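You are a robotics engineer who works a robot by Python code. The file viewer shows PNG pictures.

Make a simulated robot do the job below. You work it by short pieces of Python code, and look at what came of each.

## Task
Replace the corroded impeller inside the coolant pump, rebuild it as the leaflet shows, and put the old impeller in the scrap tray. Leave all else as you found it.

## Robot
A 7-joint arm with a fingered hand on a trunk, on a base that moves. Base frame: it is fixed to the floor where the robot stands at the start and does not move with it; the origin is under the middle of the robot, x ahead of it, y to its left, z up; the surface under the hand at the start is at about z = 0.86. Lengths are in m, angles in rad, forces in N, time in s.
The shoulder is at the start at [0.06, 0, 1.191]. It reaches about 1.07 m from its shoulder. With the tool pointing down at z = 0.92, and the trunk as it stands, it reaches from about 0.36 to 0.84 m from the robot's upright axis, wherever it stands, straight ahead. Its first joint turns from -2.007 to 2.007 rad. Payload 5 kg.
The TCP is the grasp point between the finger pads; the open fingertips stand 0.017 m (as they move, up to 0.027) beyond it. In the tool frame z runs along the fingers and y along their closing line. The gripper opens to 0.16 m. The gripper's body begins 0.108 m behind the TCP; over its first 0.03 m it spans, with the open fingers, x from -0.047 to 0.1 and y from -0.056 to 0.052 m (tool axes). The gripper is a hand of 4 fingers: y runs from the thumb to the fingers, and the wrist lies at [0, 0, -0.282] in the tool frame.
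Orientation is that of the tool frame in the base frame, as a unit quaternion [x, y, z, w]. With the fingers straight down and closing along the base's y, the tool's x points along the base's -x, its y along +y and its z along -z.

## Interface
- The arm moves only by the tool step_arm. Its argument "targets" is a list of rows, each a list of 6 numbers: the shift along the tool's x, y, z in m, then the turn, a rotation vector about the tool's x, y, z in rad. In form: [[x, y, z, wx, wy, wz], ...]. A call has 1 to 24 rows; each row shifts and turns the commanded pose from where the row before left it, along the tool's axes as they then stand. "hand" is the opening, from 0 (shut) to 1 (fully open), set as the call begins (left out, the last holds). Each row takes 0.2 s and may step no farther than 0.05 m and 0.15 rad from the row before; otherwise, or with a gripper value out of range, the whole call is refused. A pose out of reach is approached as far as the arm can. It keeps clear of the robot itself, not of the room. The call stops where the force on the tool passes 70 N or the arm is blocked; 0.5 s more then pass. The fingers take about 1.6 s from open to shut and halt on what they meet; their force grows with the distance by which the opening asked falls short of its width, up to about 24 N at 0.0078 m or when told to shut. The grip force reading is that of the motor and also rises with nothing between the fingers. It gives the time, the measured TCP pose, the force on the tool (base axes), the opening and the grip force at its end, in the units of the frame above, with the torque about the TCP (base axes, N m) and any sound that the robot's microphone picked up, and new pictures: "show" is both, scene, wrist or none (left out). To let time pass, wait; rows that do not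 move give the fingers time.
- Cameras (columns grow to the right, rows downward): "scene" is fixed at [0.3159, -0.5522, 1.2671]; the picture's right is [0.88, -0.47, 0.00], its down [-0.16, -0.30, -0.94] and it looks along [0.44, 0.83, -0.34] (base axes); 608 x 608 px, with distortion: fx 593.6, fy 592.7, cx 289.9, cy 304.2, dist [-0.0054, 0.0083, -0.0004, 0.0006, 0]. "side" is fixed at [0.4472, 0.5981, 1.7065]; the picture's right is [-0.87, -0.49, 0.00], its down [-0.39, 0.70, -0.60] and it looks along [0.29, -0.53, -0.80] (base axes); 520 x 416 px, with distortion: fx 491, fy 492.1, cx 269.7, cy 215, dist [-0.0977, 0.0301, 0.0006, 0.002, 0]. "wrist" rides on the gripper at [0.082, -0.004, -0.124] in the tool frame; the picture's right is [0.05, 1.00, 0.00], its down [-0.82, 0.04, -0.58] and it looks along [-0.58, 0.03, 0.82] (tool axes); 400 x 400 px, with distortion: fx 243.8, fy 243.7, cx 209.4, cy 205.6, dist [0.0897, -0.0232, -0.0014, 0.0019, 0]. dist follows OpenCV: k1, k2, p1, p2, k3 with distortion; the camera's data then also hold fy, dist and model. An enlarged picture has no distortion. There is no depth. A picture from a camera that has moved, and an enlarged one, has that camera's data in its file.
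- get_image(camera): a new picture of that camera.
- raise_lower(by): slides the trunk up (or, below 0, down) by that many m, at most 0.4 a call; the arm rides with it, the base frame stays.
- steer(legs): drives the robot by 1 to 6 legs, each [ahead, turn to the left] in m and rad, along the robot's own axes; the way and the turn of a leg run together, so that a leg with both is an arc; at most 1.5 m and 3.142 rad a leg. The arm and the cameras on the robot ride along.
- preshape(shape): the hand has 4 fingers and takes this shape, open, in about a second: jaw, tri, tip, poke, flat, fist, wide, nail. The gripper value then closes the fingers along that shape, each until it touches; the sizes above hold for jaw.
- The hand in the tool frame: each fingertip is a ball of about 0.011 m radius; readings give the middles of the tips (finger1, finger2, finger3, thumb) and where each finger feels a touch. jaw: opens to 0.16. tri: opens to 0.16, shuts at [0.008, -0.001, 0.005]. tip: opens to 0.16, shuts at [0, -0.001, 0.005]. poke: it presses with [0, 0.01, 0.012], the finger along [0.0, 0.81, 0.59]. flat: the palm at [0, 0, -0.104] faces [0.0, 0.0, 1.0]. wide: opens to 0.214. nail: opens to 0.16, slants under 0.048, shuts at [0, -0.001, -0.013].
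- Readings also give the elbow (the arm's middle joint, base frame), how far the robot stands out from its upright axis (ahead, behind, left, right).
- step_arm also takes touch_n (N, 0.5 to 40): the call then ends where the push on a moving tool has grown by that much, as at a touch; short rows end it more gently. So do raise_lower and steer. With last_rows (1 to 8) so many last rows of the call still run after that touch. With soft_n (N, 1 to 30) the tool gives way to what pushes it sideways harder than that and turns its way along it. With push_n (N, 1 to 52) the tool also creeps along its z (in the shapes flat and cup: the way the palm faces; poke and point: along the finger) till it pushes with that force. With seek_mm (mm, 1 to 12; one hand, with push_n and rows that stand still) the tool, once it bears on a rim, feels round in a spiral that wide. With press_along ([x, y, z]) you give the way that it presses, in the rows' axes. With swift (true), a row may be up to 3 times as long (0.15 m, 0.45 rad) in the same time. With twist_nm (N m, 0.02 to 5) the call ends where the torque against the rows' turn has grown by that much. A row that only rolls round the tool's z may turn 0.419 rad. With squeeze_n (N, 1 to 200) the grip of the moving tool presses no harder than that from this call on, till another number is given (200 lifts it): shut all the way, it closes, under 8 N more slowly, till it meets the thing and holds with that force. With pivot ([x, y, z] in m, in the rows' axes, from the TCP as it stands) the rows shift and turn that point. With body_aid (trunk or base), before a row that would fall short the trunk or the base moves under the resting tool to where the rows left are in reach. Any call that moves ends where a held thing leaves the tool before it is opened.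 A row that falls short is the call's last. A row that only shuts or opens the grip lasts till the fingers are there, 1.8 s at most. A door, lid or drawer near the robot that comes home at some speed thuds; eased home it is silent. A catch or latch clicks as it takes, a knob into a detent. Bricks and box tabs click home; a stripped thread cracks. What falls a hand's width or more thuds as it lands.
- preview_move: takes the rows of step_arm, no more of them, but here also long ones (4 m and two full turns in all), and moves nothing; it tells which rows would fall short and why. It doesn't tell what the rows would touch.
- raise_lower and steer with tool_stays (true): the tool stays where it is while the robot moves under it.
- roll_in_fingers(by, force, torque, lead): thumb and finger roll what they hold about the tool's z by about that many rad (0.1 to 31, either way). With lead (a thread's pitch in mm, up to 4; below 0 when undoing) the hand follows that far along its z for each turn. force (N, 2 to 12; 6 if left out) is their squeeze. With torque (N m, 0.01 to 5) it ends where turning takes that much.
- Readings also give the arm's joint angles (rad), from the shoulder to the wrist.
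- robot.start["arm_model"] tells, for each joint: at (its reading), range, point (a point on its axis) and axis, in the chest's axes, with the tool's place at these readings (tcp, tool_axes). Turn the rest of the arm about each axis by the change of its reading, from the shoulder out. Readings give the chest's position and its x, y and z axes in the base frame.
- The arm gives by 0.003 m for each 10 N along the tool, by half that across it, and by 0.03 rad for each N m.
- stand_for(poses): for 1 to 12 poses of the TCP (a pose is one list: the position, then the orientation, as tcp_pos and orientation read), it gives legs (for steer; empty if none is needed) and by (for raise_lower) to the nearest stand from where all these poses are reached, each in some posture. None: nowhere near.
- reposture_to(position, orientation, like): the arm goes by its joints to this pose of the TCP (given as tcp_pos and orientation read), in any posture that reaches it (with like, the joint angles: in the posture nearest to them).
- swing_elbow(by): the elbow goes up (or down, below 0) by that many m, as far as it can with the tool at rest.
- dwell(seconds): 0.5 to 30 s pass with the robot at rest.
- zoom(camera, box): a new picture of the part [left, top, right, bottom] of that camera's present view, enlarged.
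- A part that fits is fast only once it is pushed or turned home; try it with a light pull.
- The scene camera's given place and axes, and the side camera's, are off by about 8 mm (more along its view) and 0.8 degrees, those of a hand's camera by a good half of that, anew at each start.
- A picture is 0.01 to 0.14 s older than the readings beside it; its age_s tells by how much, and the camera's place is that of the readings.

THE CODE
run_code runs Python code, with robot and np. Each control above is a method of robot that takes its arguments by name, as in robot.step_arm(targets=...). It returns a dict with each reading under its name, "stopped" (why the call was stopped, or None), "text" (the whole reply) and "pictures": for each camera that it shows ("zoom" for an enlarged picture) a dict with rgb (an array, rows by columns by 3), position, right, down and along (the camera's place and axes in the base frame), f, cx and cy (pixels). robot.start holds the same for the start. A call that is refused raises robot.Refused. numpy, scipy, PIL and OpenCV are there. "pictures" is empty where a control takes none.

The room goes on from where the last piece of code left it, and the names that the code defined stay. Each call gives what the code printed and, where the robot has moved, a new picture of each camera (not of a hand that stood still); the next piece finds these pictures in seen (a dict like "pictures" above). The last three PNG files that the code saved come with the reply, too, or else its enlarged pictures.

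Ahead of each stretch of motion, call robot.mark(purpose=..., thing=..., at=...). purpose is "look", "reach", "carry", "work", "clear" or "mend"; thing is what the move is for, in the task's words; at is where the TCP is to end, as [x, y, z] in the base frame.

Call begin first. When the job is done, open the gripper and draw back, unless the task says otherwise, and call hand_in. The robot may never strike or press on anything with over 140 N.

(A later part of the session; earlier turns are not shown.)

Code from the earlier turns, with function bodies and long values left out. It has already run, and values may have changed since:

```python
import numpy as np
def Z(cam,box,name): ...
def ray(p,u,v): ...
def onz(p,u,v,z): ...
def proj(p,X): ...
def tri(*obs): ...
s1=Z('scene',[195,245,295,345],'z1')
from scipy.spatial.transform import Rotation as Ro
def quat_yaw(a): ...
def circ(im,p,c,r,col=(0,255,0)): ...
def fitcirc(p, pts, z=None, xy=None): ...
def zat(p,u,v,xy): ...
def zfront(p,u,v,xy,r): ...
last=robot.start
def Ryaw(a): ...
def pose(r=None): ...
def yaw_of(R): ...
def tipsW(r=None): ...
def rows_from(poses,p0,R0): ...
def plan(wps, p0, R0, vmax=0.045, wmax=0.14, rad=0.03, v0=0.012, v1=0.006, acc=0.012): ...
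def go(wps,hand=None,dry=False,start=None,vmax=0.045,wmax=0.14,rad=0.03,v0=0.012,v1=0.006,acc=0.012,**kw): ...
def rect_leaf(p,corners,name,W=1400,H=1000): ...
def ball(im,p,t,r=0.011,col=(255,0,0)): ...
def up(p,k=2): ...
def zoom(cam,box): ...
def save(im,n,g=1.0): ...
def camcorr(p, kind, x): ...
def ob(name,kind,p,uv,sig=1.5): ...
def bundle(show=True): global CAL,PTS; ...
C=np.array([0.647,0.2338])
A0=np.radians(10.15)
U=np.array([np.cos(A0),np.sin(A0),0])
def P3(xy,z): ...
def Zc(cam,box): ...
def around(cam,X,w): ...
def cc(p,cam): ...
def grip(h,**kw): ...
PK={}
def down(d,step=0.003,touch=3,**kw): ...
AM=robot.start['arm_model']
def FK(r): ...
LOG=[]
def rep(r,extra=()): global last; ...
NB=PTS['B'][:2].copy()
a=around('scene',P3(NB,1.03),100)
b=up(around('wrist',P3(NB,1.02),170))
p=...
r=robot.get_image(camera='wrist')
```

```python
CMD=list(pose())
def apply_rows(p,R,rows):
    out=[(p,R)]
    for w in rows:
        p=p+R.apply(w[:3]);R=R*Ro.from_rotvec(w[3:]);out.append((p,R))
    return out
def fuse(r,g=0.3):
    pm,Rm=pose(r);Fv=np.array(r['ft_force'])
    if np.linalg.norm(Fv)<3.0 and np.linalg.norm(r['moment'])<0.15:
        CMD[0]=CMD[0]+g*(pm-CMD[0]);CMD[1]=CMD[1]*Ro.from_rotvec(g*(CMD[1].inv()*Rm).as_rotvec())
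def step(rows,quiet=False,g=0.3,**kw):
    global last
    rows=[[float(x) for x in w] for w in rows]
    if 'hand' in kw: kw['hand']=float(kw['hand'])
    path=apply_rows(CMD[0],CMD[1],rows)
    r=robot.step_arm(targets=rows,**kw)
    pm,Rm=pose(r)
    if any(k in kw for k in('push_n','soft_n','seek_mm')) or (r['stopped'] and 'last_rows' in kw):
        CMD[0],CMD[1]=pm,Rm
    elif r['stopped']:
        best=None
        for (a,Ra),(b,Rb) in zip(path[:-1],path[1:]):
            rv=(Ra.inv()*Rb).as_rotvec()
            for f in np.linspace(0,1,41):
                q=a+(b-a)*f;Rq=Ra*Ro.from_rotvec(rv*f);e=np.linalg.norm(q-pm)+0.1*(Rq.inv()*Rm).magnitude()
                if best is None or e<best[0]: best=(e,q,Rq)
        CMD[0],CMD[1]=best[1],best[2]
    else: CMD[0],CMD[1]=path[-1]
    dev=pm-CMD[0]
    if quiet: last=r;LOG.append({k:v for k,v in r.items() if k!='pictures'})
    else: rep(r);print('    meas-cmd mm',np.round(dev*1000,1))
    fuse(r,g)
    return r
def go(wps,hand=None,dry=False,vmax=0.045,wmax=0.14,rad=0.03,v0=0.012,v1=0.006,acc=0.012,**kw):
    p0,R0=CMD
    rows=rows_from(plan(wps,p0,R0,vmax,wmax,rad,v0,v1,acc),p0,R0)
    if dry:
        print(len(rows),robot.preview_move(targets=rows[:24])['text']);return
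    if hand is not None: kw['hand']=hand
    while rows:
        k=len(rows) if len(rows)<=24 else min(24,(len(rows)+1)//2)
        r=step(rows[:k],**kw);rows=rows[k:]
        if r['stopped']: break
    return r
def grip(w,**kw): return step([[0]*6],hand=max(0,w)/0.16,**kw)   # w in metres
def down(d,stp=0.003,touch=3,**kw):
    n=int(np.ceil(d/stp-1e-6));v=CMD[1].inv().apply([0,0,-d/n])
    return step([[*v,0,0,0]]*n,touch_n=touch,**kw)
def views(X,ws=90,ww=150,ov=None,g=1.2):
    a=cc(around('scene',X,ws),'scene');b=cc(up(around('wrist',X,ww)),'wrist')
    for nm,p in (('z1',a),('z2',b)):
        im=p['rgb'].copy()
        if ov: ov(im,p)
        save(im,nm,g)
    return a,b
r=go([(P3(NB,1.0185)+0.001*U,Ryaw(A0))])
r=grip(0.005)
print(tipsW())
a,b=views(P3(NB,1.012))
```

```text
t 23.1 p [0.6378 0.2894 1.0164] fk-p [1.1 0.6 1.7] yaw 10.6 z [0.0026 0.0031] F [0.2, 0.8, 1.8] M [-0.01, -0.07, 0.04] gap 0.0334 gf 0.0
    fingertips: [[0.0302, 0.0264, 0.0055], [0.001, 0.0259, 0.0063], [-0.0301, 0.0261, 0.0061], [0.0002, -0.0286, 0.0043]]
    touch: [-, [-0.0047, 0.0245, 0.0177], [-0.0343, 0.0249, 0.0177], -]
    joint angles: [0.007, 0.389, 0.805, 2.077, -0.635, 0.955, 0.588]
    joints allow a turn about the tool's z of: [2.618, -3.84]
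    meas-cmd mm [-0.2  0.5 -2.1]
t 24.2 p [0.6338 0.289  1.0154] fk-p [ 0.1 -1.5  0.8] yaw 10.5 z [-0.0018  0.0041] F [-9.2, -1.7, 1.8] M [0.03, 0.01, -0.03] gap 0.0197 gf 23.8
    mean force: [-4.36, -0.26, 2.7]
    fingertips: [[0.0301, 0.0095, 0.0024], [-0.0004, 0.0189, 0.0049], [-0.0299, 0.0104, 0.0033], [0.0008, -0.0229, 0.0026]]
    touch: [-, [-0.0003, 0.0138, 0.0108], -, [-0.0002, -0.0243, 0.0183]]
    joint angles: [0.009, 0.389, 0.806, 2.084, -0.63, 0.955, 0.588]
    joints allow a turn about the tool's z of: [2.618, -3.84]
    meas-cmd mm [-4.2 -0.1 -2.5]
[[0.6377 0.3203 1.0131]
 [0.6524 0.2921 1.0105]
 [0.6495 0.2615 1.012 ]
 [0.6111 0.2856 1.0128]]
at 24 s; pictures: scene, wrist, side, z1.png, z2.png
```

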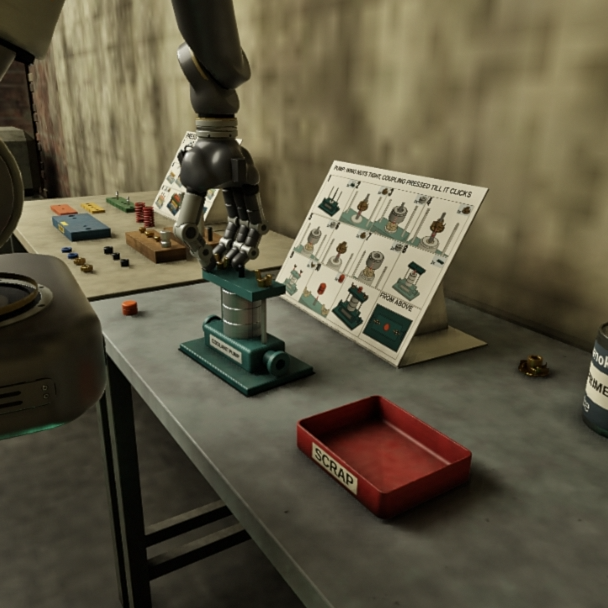

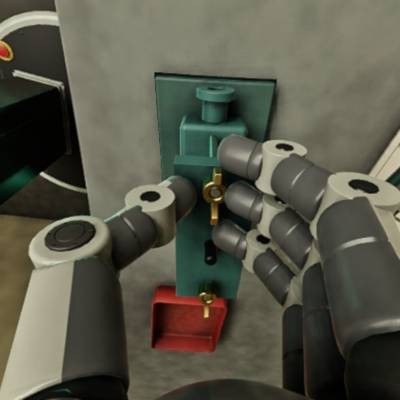

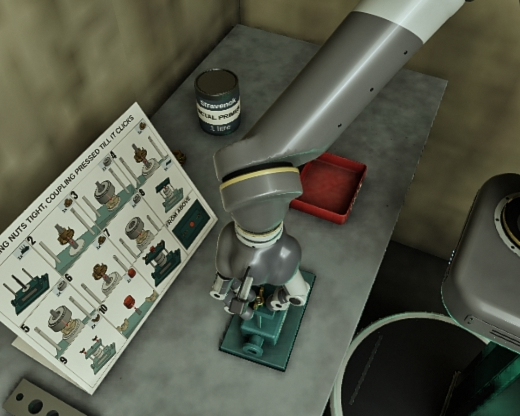

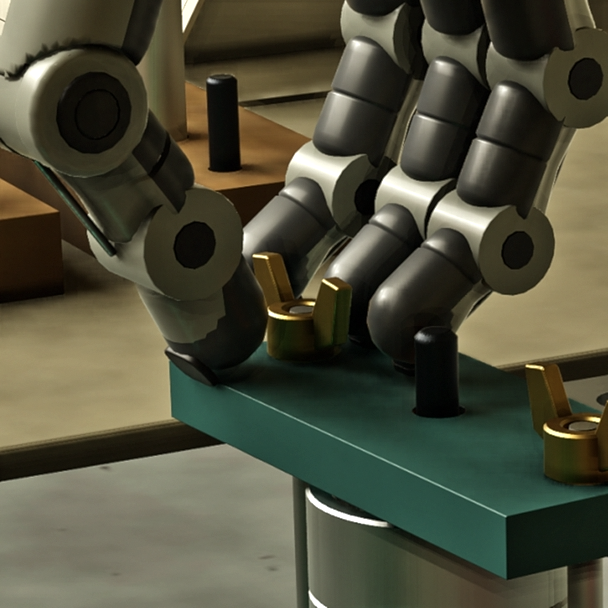

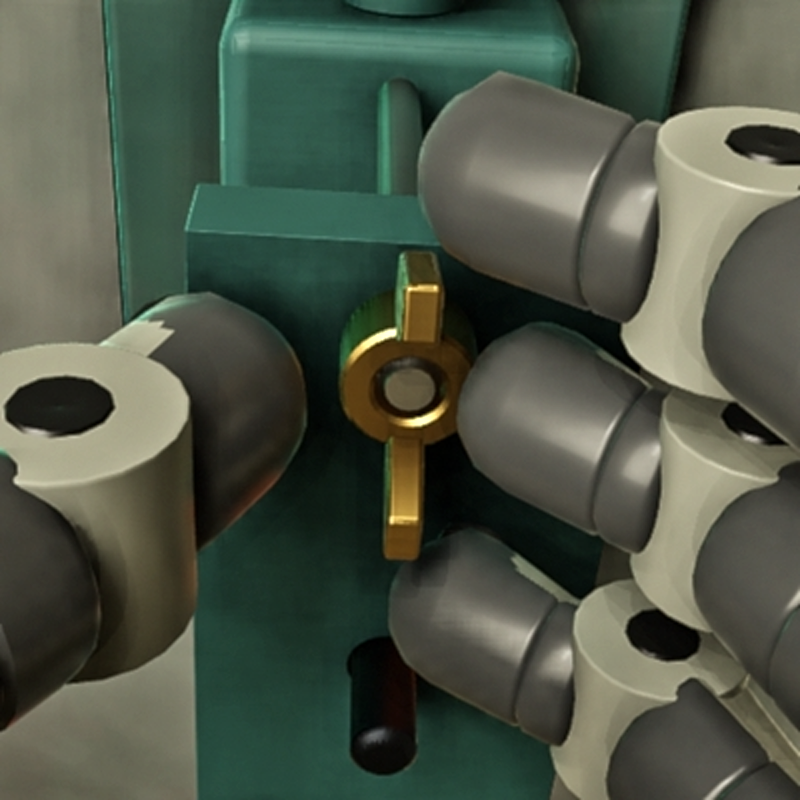

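```python
robot.mark(purpose='mend',thing='wing nut',at=[*map(float,NB),1.02])
r=step([[0,0,-0.00125,0,0,0]]*2+[[0]*6]*3)
print(tipsW())
a,b=views(P3(NB,1.012))
```

```text
t 25.4 p [0.6333 0.2889 1.0159] fk-p [ 0.  -1.3  0.7] yaw 10.5 z [-0.0031  0.0026] F [-7.6, -1.2, -1.8] M [-0.04, 0.1, -0.02] gap 0.0199 gf 24.0
    mean force: [-8.77, -0.96, -2.05]
    fingertips: [[0.0301, 0.0104, 0.0022], [-0.0004, 0.0189, 0.0049], [-0.0302, 0.0101, 0.0033], [0.0008, -0.0229, 0.0026]]
    touch: [-, [0.0012, 0.0113, 0.008], -, [0.0024, -0.0241, 0.0185]]
    joint angles: [0.01, 0.386, 0.808, 2.086, -0.628, 0.955, 0.586]
    joints allow a turn about the tool's z of: [2.618, -3.84]
    meas-cmd mm [-4.7 -0.2 -4.5]
[[0.6381 0.3204 1.0138]
 [0.6519 0.292  1.011 ]
 [0.6487 0.261  1.0125]
 [0.6106 0.2855 1.0134]]
at 25 s; pictures: scene, wrist, side, z1.png, z2.png
```

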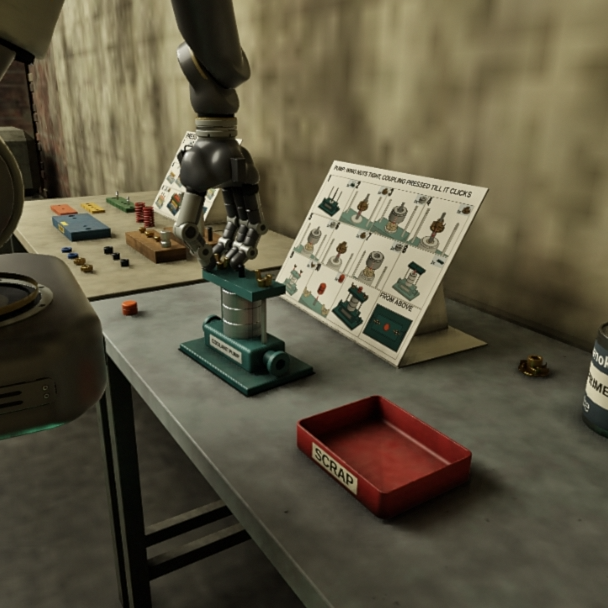

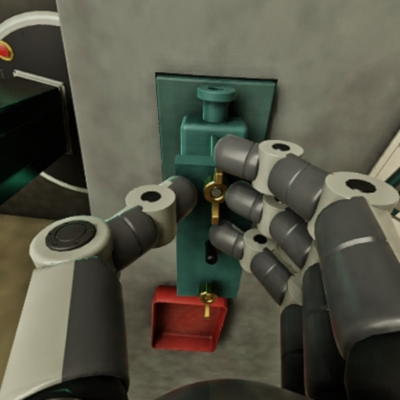

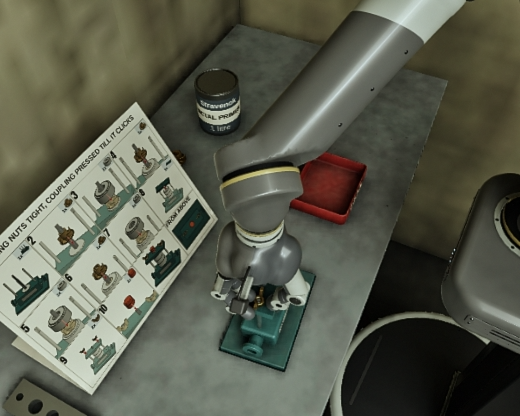

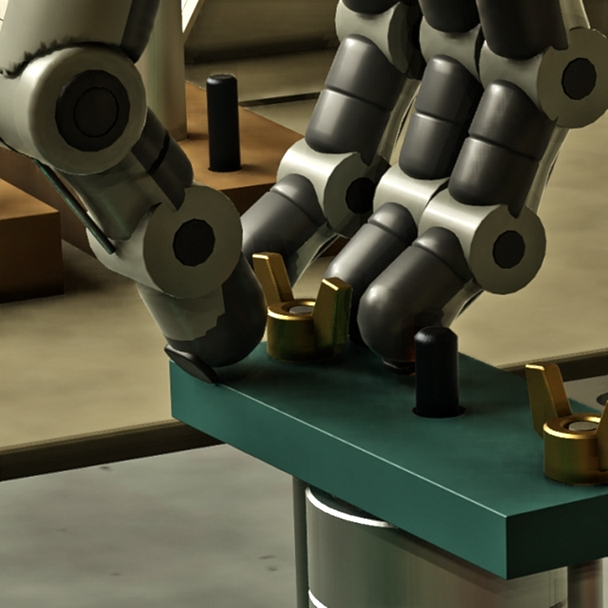

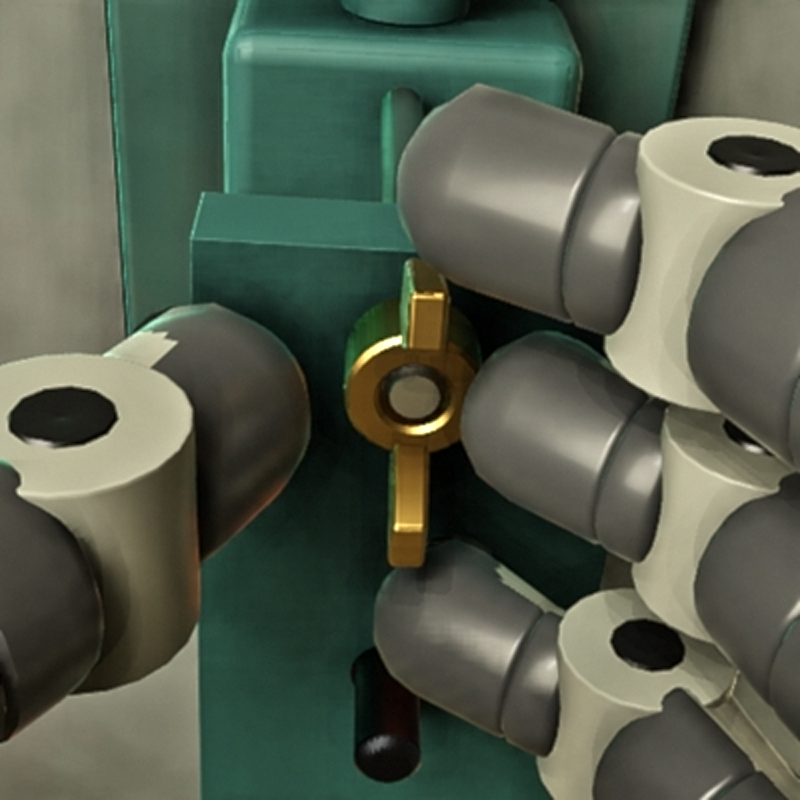

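```python
YOFF=0.0013
def at(xy,z,yaw,off=None):
    off=YOFF if off is None else off
    return (np.array([xy[0]+off*np.cos(yaw),xy[1]+off*np.sin(yaw),z]),Ryaw(yaw))
def arc(xy,z0,z1,y0,y1,wmax=0.38,w0=0.12,ramp=0.13):
    # turn about the vertical through xy, eased
    T=abs(y1-y0);s=np.linspace(0,T,400);sm=0.5*(s[1:]+s[:-1])
    v=np.minimum(wmax,np.minimum(np.sqrt(w0**2+2*ramp*wmax*sm),np.sqrt(w0**2+2*ramp*wmax*(T-sm))))
    tt=np.r_[0,np.cumsum(np.diff(s)/v)];N=int(np.ceil(tt[-1]));f=np.interp(np.linspace(0,tt[-1],N+1)[1:],tt,s)/T
    return [at(xy,z0+(z1-z0)*k,y0+(y1-y0)*k) for k in f]
def run(poses,**kw):
    rows=rows_from(poses,*CMD)
    while rows:
        k=len(rows) if len(rows)<=24 else (len(rows)+1)//2
        r=step(rows[:k],**kw);rows=rows[k:]
        if r['stopped']: break
    return r
print(CMD[0])
r=grip(0.047)
r=go([at(NB,1.04,A0),at(NB,1.046,A0-np.pi/4),at(NB,1.04,A0-np.pi/2)],rad=0.005,v1=0.02)
def ov(im,p):
    for t in tipsW(): ball(im,p,t)
    circ(im,p,[*NB,1.0108],0.008);circ(im,p,[*C,1.017],0.0045)
a,b=views(P3(NB,1.02),ov=ov)
```

```text
[0.638  0.2891 1.0204]
t 27.9 p [0.6329 0.2875 1.0174] fk-p [ 1.  -0.8  0.3] yaw 10.4 z [0. 0.] F [-1.4, 0.7, 4.3] M [-0.11, -0.13, -0.03] gap 0.0474 gf 0.0
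    mean force: [-0.62, -1.27, 5.45]
    fingertips: [[0.0307, 0.0342, 0.0069], [0.0005, 0.036, 0.0063], [-0.0304, 0.0327, 0.0061], [-0.0005, -0.0364, 0.0032]]
    touch: [-, -, [-0.031, 0.0321, 0.0181], -]
    joint angles: [0.007, 0.382, 0.806, 2.087, -0.63, 0.956, 0.59]
    joints allow a turn about the tool's z of: [2.618, -3.84]
    meas-cmd mm [-5.1 -1.6 -3. ]
t 31.1 p [0.6366 0.2861 1.0376] fk-p [-0.2  0.7  0.4] yaw -79.9 z [-0.0002  0.002 ] F [-0.7, -1.1, -0.3] M [0.01, -0.01, 0.01] gap 0.047 gf 0.0
    fingertips: [[0.0307, 0.0342, 0.0069], [-0.0001, 0.0346, 0.0065], [-0.0293, 0.0358, 0.0064], [-0.0005, -0.0364, 0.0032]]
    joint angles: [-0.236, 0.281, 0.51, 2.066, -0.44, 0.976, 1.984]
    joints allow a turn about the tool's z of: [1.047, -5.411]
    meas-cmd mm [-0.7 -1.4 -2.4]
at 31 s; pictures: scene, wrist, side, z1.png, z2.png
```

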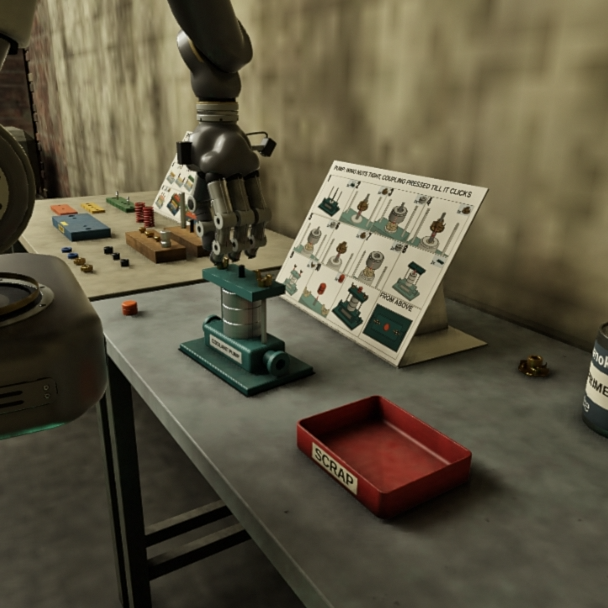

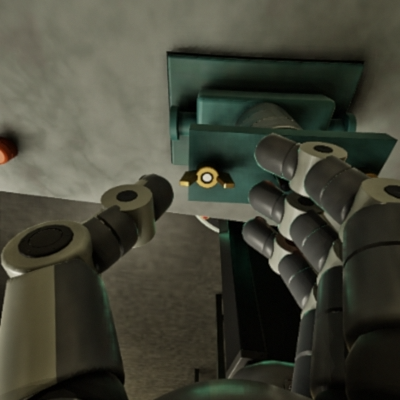

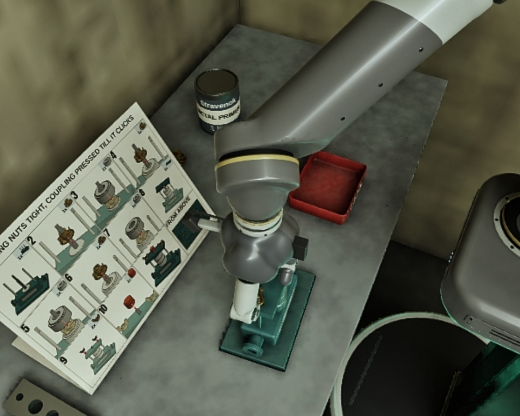

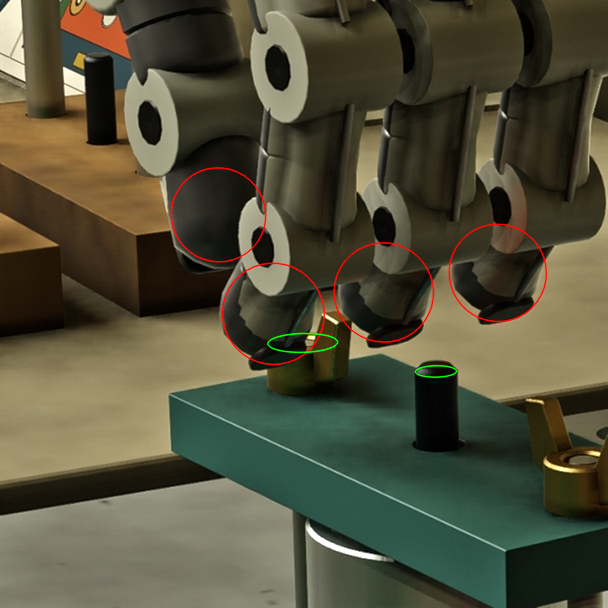

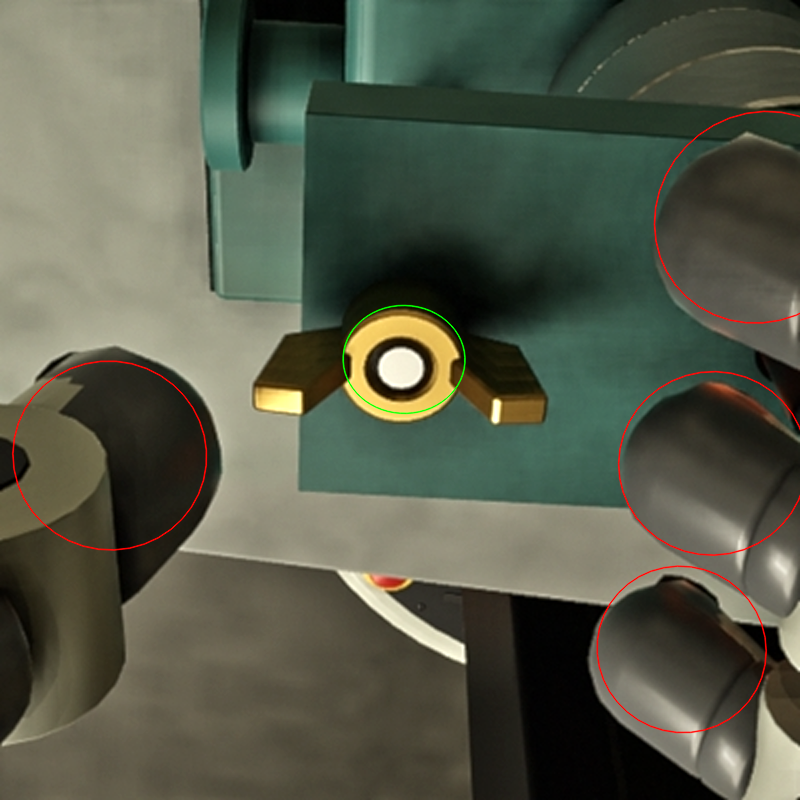

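```python
def raw(p,cam):
    # undo the calibration on a corrected picture
    d=CAL[cam];B2=np.c_[p['right'],p['down'],p['along']];B=B2@Ro.from_rotvec(d[3:]).as_matrix().T
    q=dict(p);q['position']=p['position']-B@d[:3];q['right'],q['down'],q['along']=B.T;return q
br=raw(b,'wrist')
for nm,uv in dict(B=(400,368),cf=(309,113),cl=(300,491)).items(): ob(nm,'wrist',br,uv,5)
bundle()
NB=PTS['B'][:2].copy();NA=PTS['A'][:2].copy();C=(NA+NB)/2
CMD[0][2]=1.0376
robot.mark(purpose='reach',thing='wing nut',at=[*map(float,NB),1.021])
r=go([at(NB,1.0215,A0-np.pi/2)])
a,b=views(P3(NB,1.015))
```

```text
cost 13.36669961860066 121
scene [-0.001   0.0026  0.0029  0.001  -0.0008 -0.008 ]
side [-0.0004 -0.0003  0.0077 -0.0001  0.0032 -0.0008]
wrist [-0.     -0.0008 -0.0042 -0.0007 -0.0023  0.0014]
A [0.6566 0.179  1.0109] [0.0006 0.0007 0.0016] [('sc', [0.1, -0.8]), ('si', [0.1, 0.4]), ('wr', [-0.0, 0.8])]
B [0.6368 0.2891 1.0109] [0.0006 0.0005 0.0016] [('sc', [1.6, -0.1]), ('si', [0.6, 0.4]), ('wr', [-1.3, -1.0]), ('wr', [1.7, -4.0])]
cf [0.6627 0.3077 0.9999] [0.0005 0.0006 0.0016] [('si', [-0.4, -3.2]), ('wr', [-0.7, -0.2]), ('wr', [-5.6, 0.9])]
cl [0.606  0.2974 0.9999] [0.0006 0.0006 0.0016] [('sc', [-0.5, -0.1]), ('si', [0.6, -1.2]), ('wr', [1.4, -2.2]), ('wr', [3.6, 2.0])]
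cn [0.6309 0.16   0.9999] [0.0007 0.0009 0.0016] [('sc', [-0.4, 0.6]), ('si', [0.6, -0.6]), ('wr', [1.7, -1.5])]
coup [0.647  0.2341 1.0281] [0.0006 0.0009 0.0016] [('sc', [-0.5, 0.0]), ('si', [-0.3, 3.5]), ('wr', [0.6, 5.5])]
cr [0.6878 0.1704 1.    ] [0.0006 0.0007 0.0016] [('sc', [0.5, 0.2]), ('si', [0.3, 0.0]), ('wr', [-0.0, -1.0])]
f2a [0.6837 0.2405 1.0604] [0.0006 0.0006 0.0014] [('sc', [1.7, -0.1]), ('wr', [-0.2, -0.3])]
m1 [0.6054 0.1217 0.8619] [0.001  0.0014 0.0018] [('sc', [-0.3, 0.1]), ('si', [-0.4, -0.4])]
m2 [0.5679 0.323  0.8619] [0.0011 0.0013 0.0018] [('sc', [0.4, 0.2]), ('si', [0.3, 0.4])]
sp [1.0267 0.001  0.8845] [0.0015 0.0016 0.0022] [('sc', [0.2, 0.0]), ('si', [0.1, 0.2]), ('wr', [-0.2, 0.4]), ('wr', [0.4, -0.2])]
spot [1.1156 0.0167 0.8617] [0.0032 0.0025 0.002 ] [('sc', [-0.7, -0.7]), ('wr', [-1.2, 0.4])]
wA1 [0.6537 0.1939 1.0204] [0.0006 0.0007 0.0016] [('sc', [-0.1, 0.1]), ('si', [-0.4, -0.0]), ('wr', [-1.3, 0.5])]
wA2 [0.6595 0.1638 1.021 ] [0.0007 0.0008 0.0016] [('sc', [-0.5, 0.3]), ('si', [-0.2, 0.1]), ('wr', [1.0, 2.7])]
wB1 [0.6342 0.3045 1.0203] [0.0006 0.0008 0.0016] [('sc', [-0.8, -0.3]), ('si', [-1.4, 1.0]), ('wr', [-1.0, 9.5])]
wB2 [0.6394 0.2738 1.0207] [0.0006 0.0006 0.0016] [('sc', [0.3, 0.1]), ('si', [0.2, -0.4]), ('wr', [-0.2, -1.7])]
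t 31.9 p [0.6342 0.2881 1.0201] fk-p [ 0.4 -1.2  1. ] yaw -79.6 z [-0.0002  0.002 ] F [-0.3, 0.4, 0.6] M [-0.03, -0.01, -0.01] gap 0.0464 gf 0.0
    fingertips: [[0.0307, 0.0342, 0.0069], [-0.0005, 0.0341, 0.0066], [-0.0293, 0.0358, 0.0064], [-0.0005, -0.0364, 0.0032]]
    touch: [-, [0.002, 0.0502, 0.004], -, -]
    joint angles: [-0.222, 0.314, 0.532, 2.082, -0.464, 0.932, 2.03]
    joints allow a turn about the tool's z of: [1.047, -5.411]
    meas-cmd mm [-2.8  0.3 -1.4]
at 32 s; pictures: scene, wrist, side, z1.png, z2.png
```

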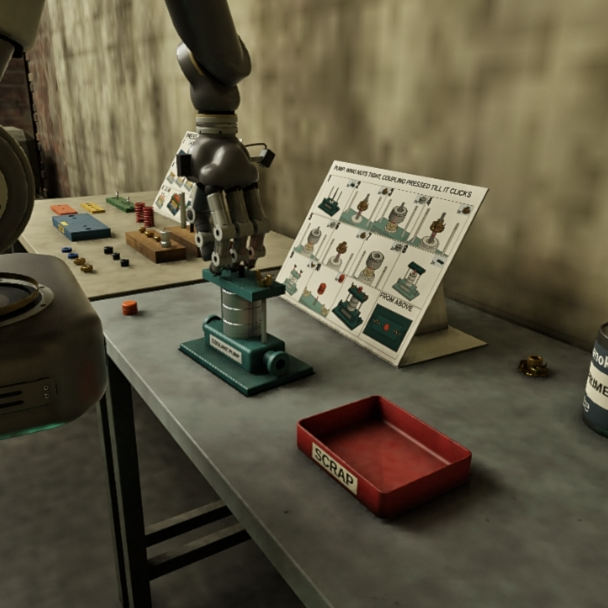

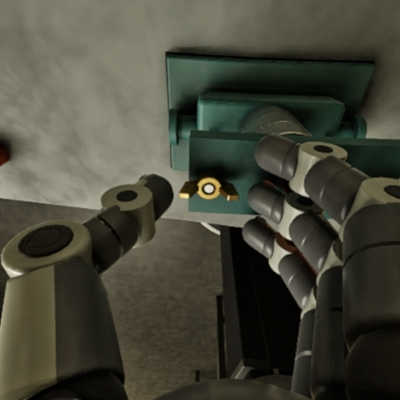

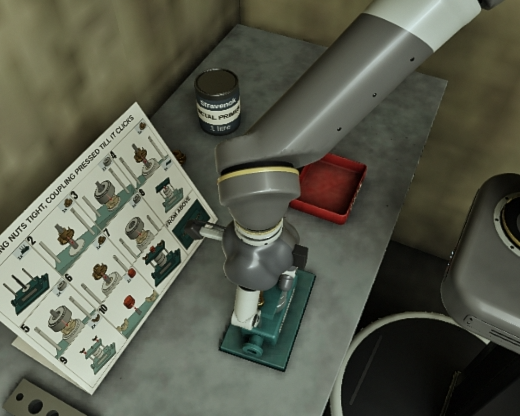

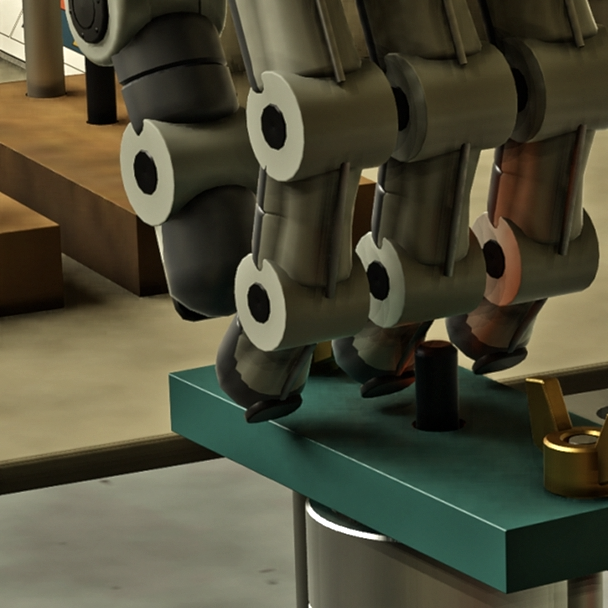

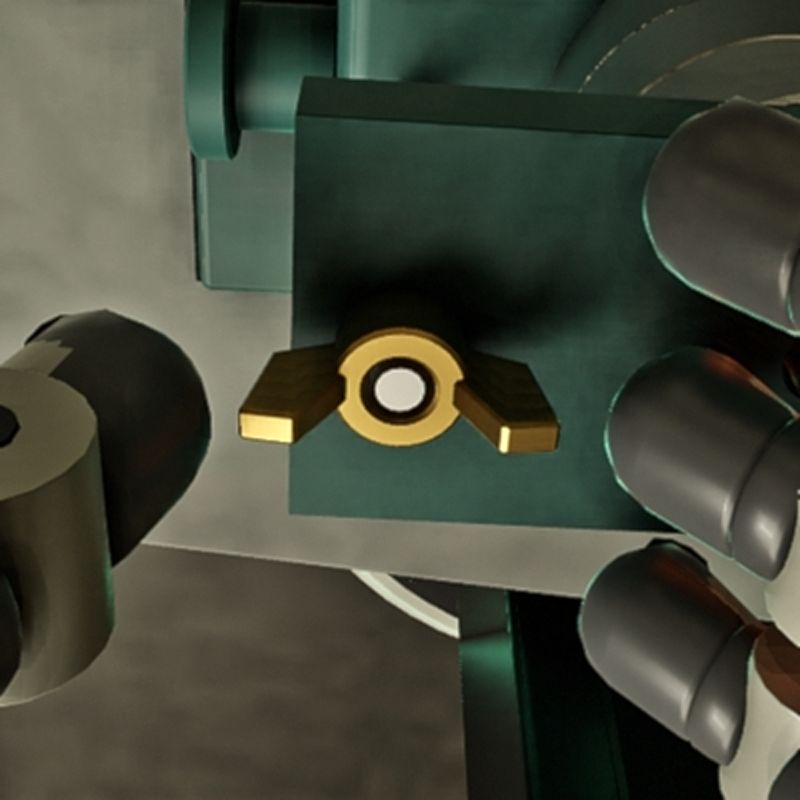

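```python
CMD[0]=pose()[0].copy()
r=go([at(NB,1.0212,A0-np.pi/2)],g=0.5)
a,b=views(P3(NB,1.015))
```

```text
t 32.4 p [0.6382 0.2866 1.0227] fk-p [0.3 1.1 0.1] yaw -79.6 z [-0.0002  0.002 ] F [1.1, 1.4, -0.5] M [-0.01, -0.01, -0.01] gap 0.0464 gf 0.0
    fingertips: [[0.0307, 0.0342, 0.0069], [-0.0005, 0.0341, 0.0066], [-0.0293, 0.0358, 0.0064], [-0.0005, -0.0364, 0.0032]]
    touch: [-, [-0.0016, 0.049, 0.0055], -, -]
    joint angles: [-0.22, 0.316, 0.531, 2.073, -0.466, 0.937, 2.023]
    joints allow a turn about the tool's z of: [1.047, -5.411]
    meas-cmd mm [ 1.2 -1.2  1.5]
at 32 s; pictures: scene, wrist, side, z1.png, z2.png
```

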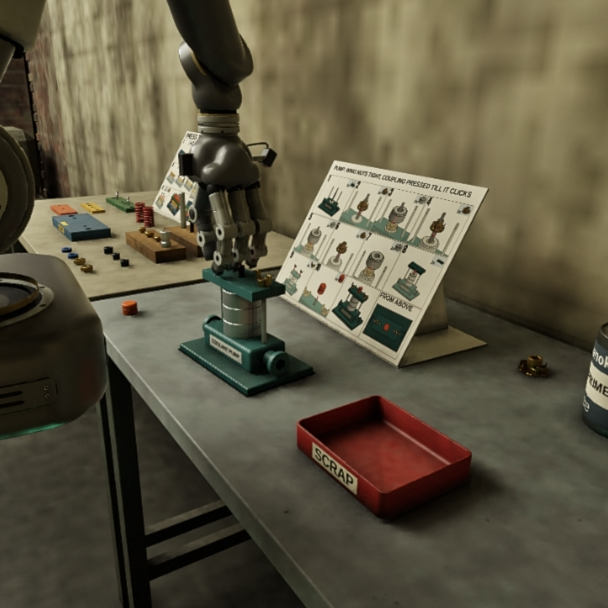

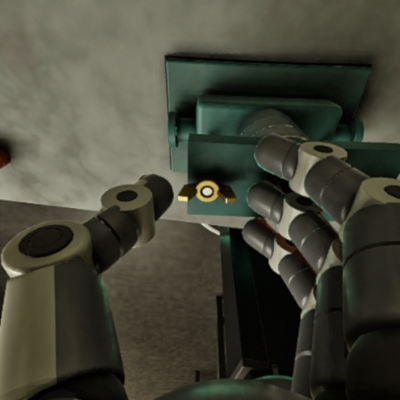

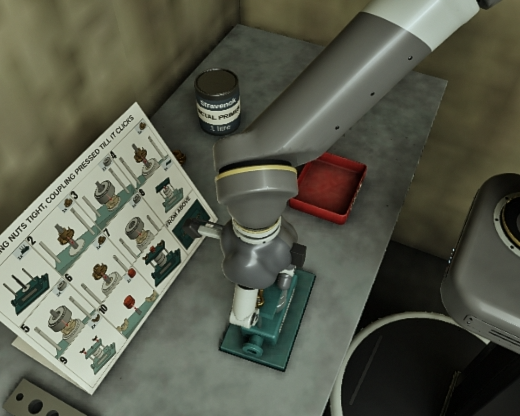

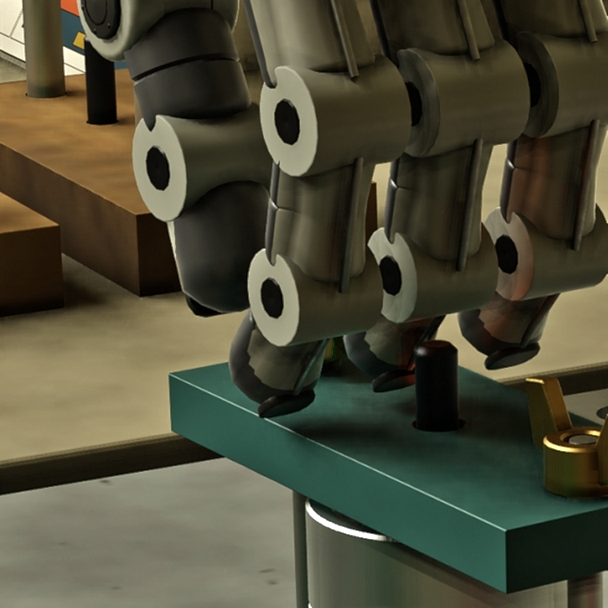

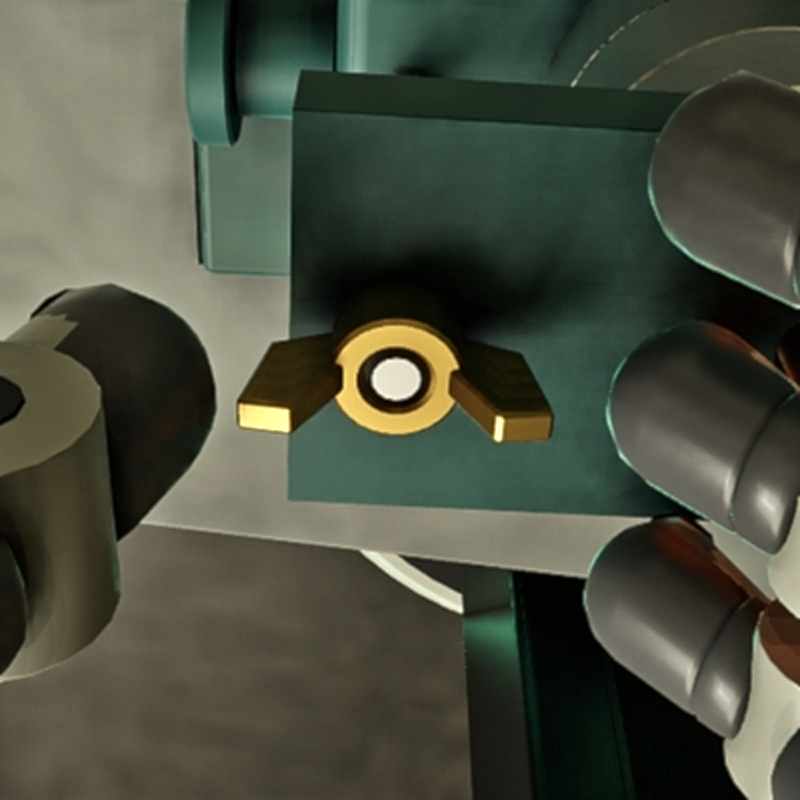

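```python
FKB=np.array([0.0005,0.0,0.0004])
def best(r=None):
    r=r or last;f,Rf=FK(r);return 0.5*(np.array(r['tcp_pos'])+f-FKB)
def fuse(r,g=0.3):
    pm,Rm=pose(r);pm=best(r);Fv=np.array(r['ft_force'])
    if np.linalg.norm(Fv)<3.0 and np.linalg.norm(r['moment'])<0.15:
        CMD[0]=CMD[0]+g*(pm-CMD[0]);CMD[1]=CMD[1]*Ro.from_rotvec(g*(CMD[1].inv()*Rm).as_rotvec())
robot.mark(purpose='work',thing='wing nut',at=[*map(float,NB),1.022])
r=grip(0.0)
Y=A0-np.pi/2
r=run([at(NB,1.0217,Y+0.1*k) for k in range(1,6)],twist_nm=0.8)
a,b=views(P3(NB,1.015))
```

```text
t 33.7 p [0.6383 0.2866 1.0231] fk-p [ 0.   1.  -0.2] yaw -79.6 z [-0.0002  0.002 ] F [-0.9, -0.3, -0.4] M [-0.03, 0.02, 0.0] gap 0.0272 gf 0.1
    mean force: [-0.18, 0.23, -0.09]
    fingertips: [[0.0294, 0.0151, 0.0076], [0.0002, 0.0251, 0.0063], [-0.0295, 0.0145, 0.0069], [-0.0005, -0.0331, 0.0043]]
    touch: [-, [-0.0001, 0.0157, 0.0052], -, -]
    joint angles: [-0.22, 0.316, 0.531, 2.073, -0.466, 0.937, 2.021]
    joints allow a turn about the tool's z of: [1.047, -5.411]
    meas-cmd mm [ 0.7 -0.6  1.1]
t 35.1 p [0.6374 0.2906 1.0214] fk-p [-0.5  0.6 -0.1] yaw -51.4 z [ 0.0013 -0.0038] F [-2.6, 5.6, -0.1] M [-0.09, -0.08, -0.02] gap 0.0212 gf 24.4
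    fingertips: [[0.0297, -0.0022, 0.0005], [0.0002, 0.0258, 0.0068], [-0.0297, -0.0028, 0.0006], [0.0004, -0.028, 0.0028]]
    touch: [-, [-0.0002, 0.0182, 0.005], -, [-0.0015, -0.0194, 0.0022]]
    joint angles: [-0.166, 0.333, 0.606, 2.072, -0.515, 0.946, 1.573]
    joints allow a turn about the tool's z of: [1.571, -4.887]
    meas-cmd mm [-0.2  2.5 -0.3]
at 35 s; pictures: scene, wrist, side, z1.png, z2.png
```

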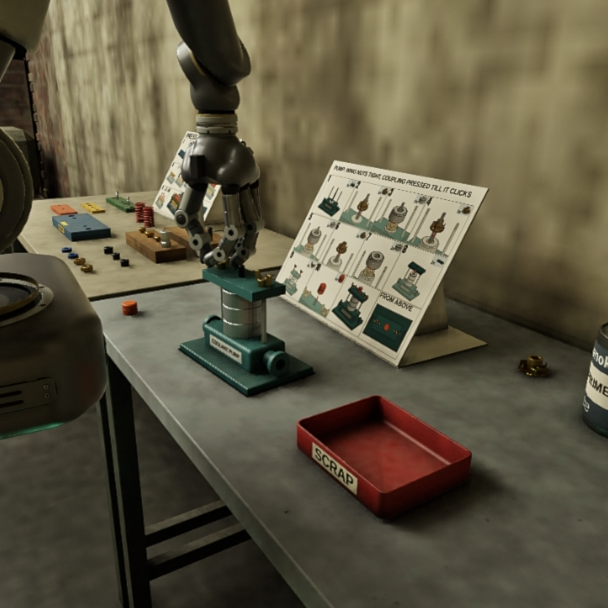

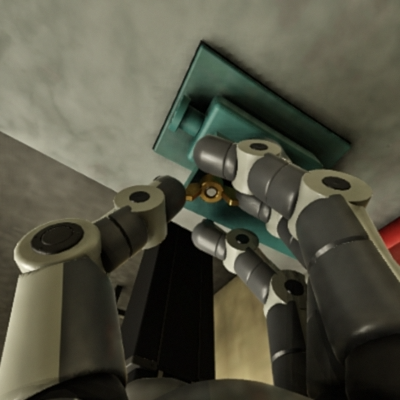

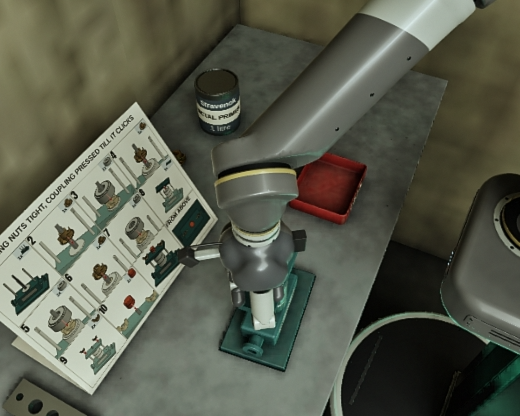

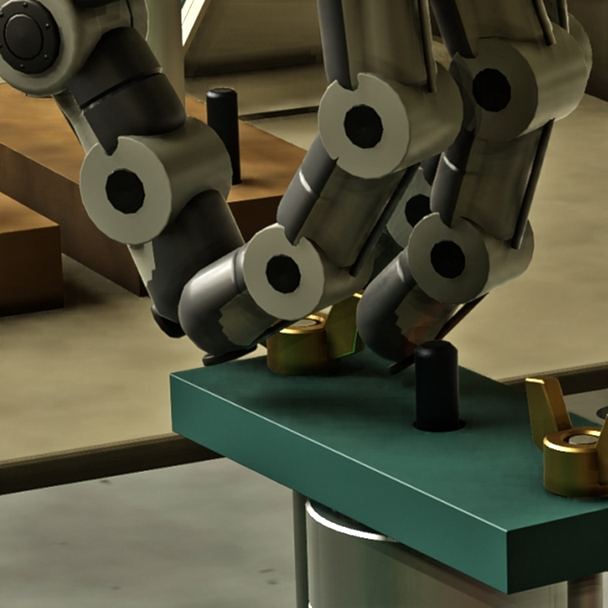

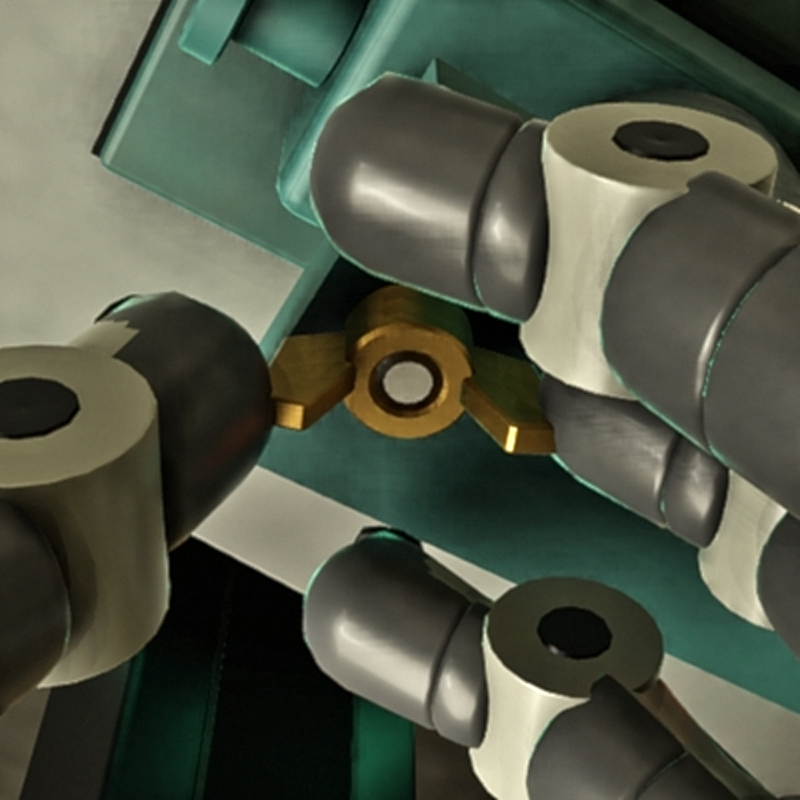

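```python
r=run(arc(NB,1.0217,1.023,Y+0.5,A0+np.pi),twist_nm=0.6)
a0,b0=views(P3(NB,1.015));save(b0['rgb'],'z3',1.2)
r=step([[0]*6]*3,hand=0.047/0.16)
a,b=views(P3(NB,1.015),ws=70)
```

```text
t 38.4 p [0.6388 0.2876 1.0221] fk-p [-0.7  1.4  0.2] yaw -169.7 z [-0.0015  0.0013] F [2.0, 1.9, 0.4] M [-0.01, 0.12, -0.01] gap 0.0167 gf 23.8
    fingertips: [[0.03, -0.0041, 0.0005], [-0.0009, 0.0279, 0.0076], [-0.0303, -0.0043, 0.0007], [-0.0004, -0.0266, 0.0039]]
    touch: [-, [-0.0002, 0.0208, 0.0061], -, [-0.0012, -0.0172, 0.0013]]
    joint angles: [0.353, 0.707, 1.321, 2.07, -1.155, 1.223, -2.269]
    joints allow a turn about the tool's z of: [5.76, -0.698]
    meas-cmd mm [ 3.3 -1.2 -0.9]
t 39.9 p [0.6373 0.288  1.0239] fk-p [ 0.4  0.5 -1.2] yaw -170.2 z [ 0.0015 -0.0013] F [-0.6, -0.6, -0.3] M [0.0, -0.01, -0.01] gap 0.0474 gf 0.0
    mean force: [0.71, 0.54, -0.76]
    fingertips: [[0.0299, 0.0333, 0.0058], [0.0006, 0.0344, 0.007], [-0.03, 0.0341, 0.0065], [-0.0001, -0.0365, 0.0031]]
    joint angles: [0.354, 0.703, 1.323, 2.073, -1.154, 1.223, -2.262]
    joints allow a turn about the tool's z of: [5.76, -0.698]
    meas-cmd mm [ 1.  -0.7  1.2]
at 40 s; pictures: scene, wrist, side, z3.png, z1.png, z2.png
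```

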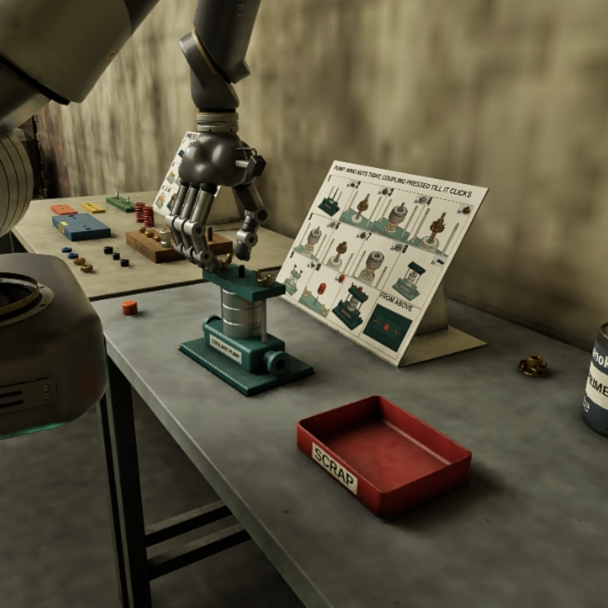

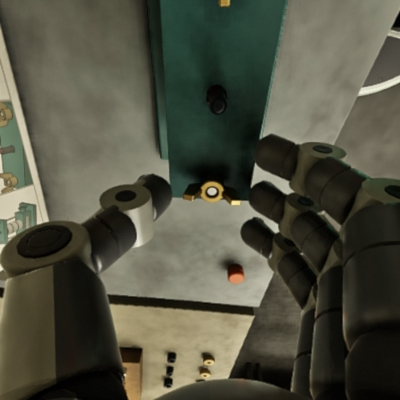

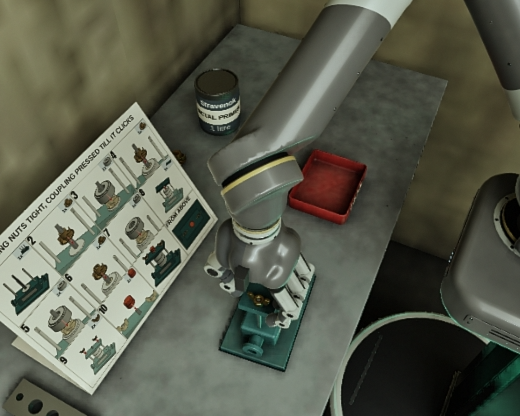

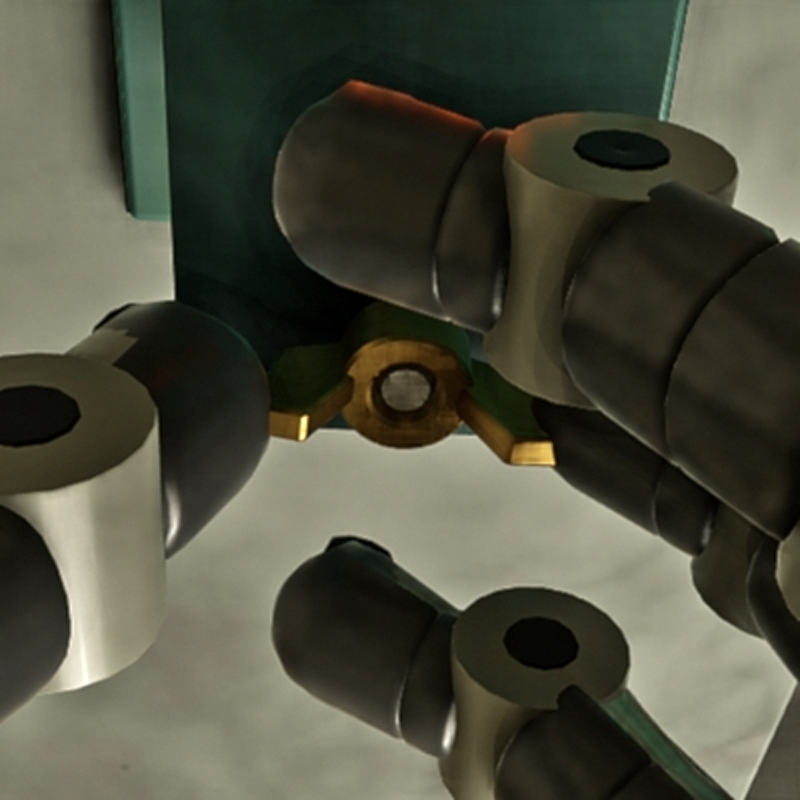

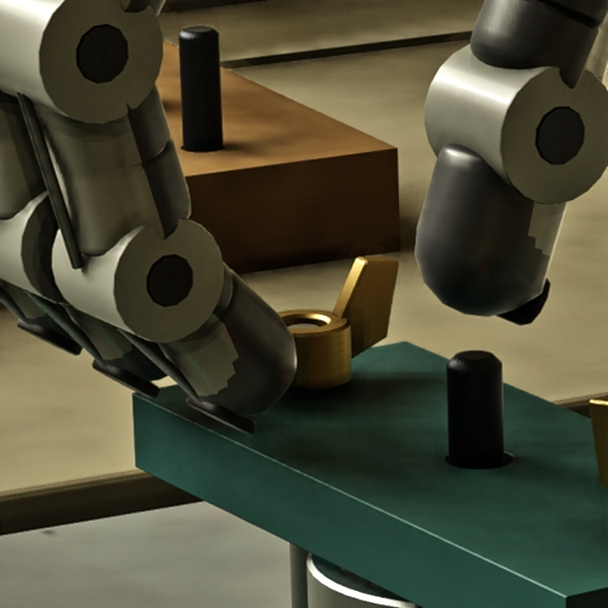

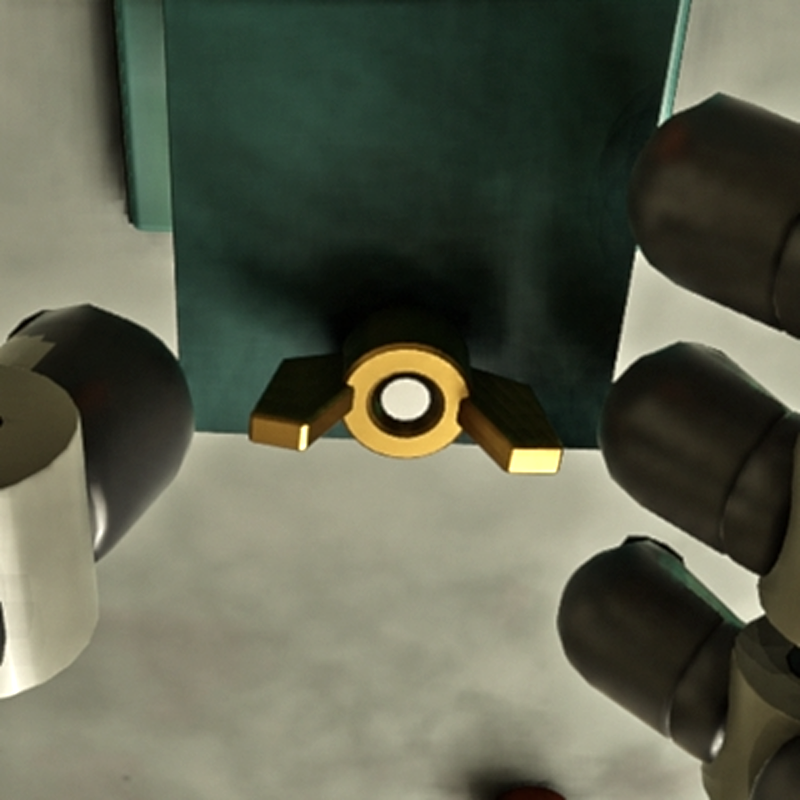

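```python
print(zat(a,312,318,NB),zat(cc(s1,'scene'),161,101,NB))
print(zat(a,377,260,NB+0.0155*U[:2]),PTS['wB1'],PTS['wB2'])
print('shaft top',zat(a,474,357,C))
ob('B','wrist',raw(b,'wrist'),(406,399),5)
print(proj(b,PTS['B']))
a2=cc(around('scene',P3(NB,1.012),40),'scene');im=a2['rgb'].copy()
for z in (1.000,1.011): circ(im,a2,[*NB,z],0.008)
save(im,'z1',1.5)
```

```text
[0.6386 0.2884 1.0125] [0.6364 0.2892 1.011 ]
[0.6527 0.2915 1.0209] [0.6342 0.3045 1.0203] [0.6394 0.2738 1.0207]
shaft top [0.6469 0.2339 1.0183]
[400.5667 381.8744]
at 40 s; pictures: z1.png
```

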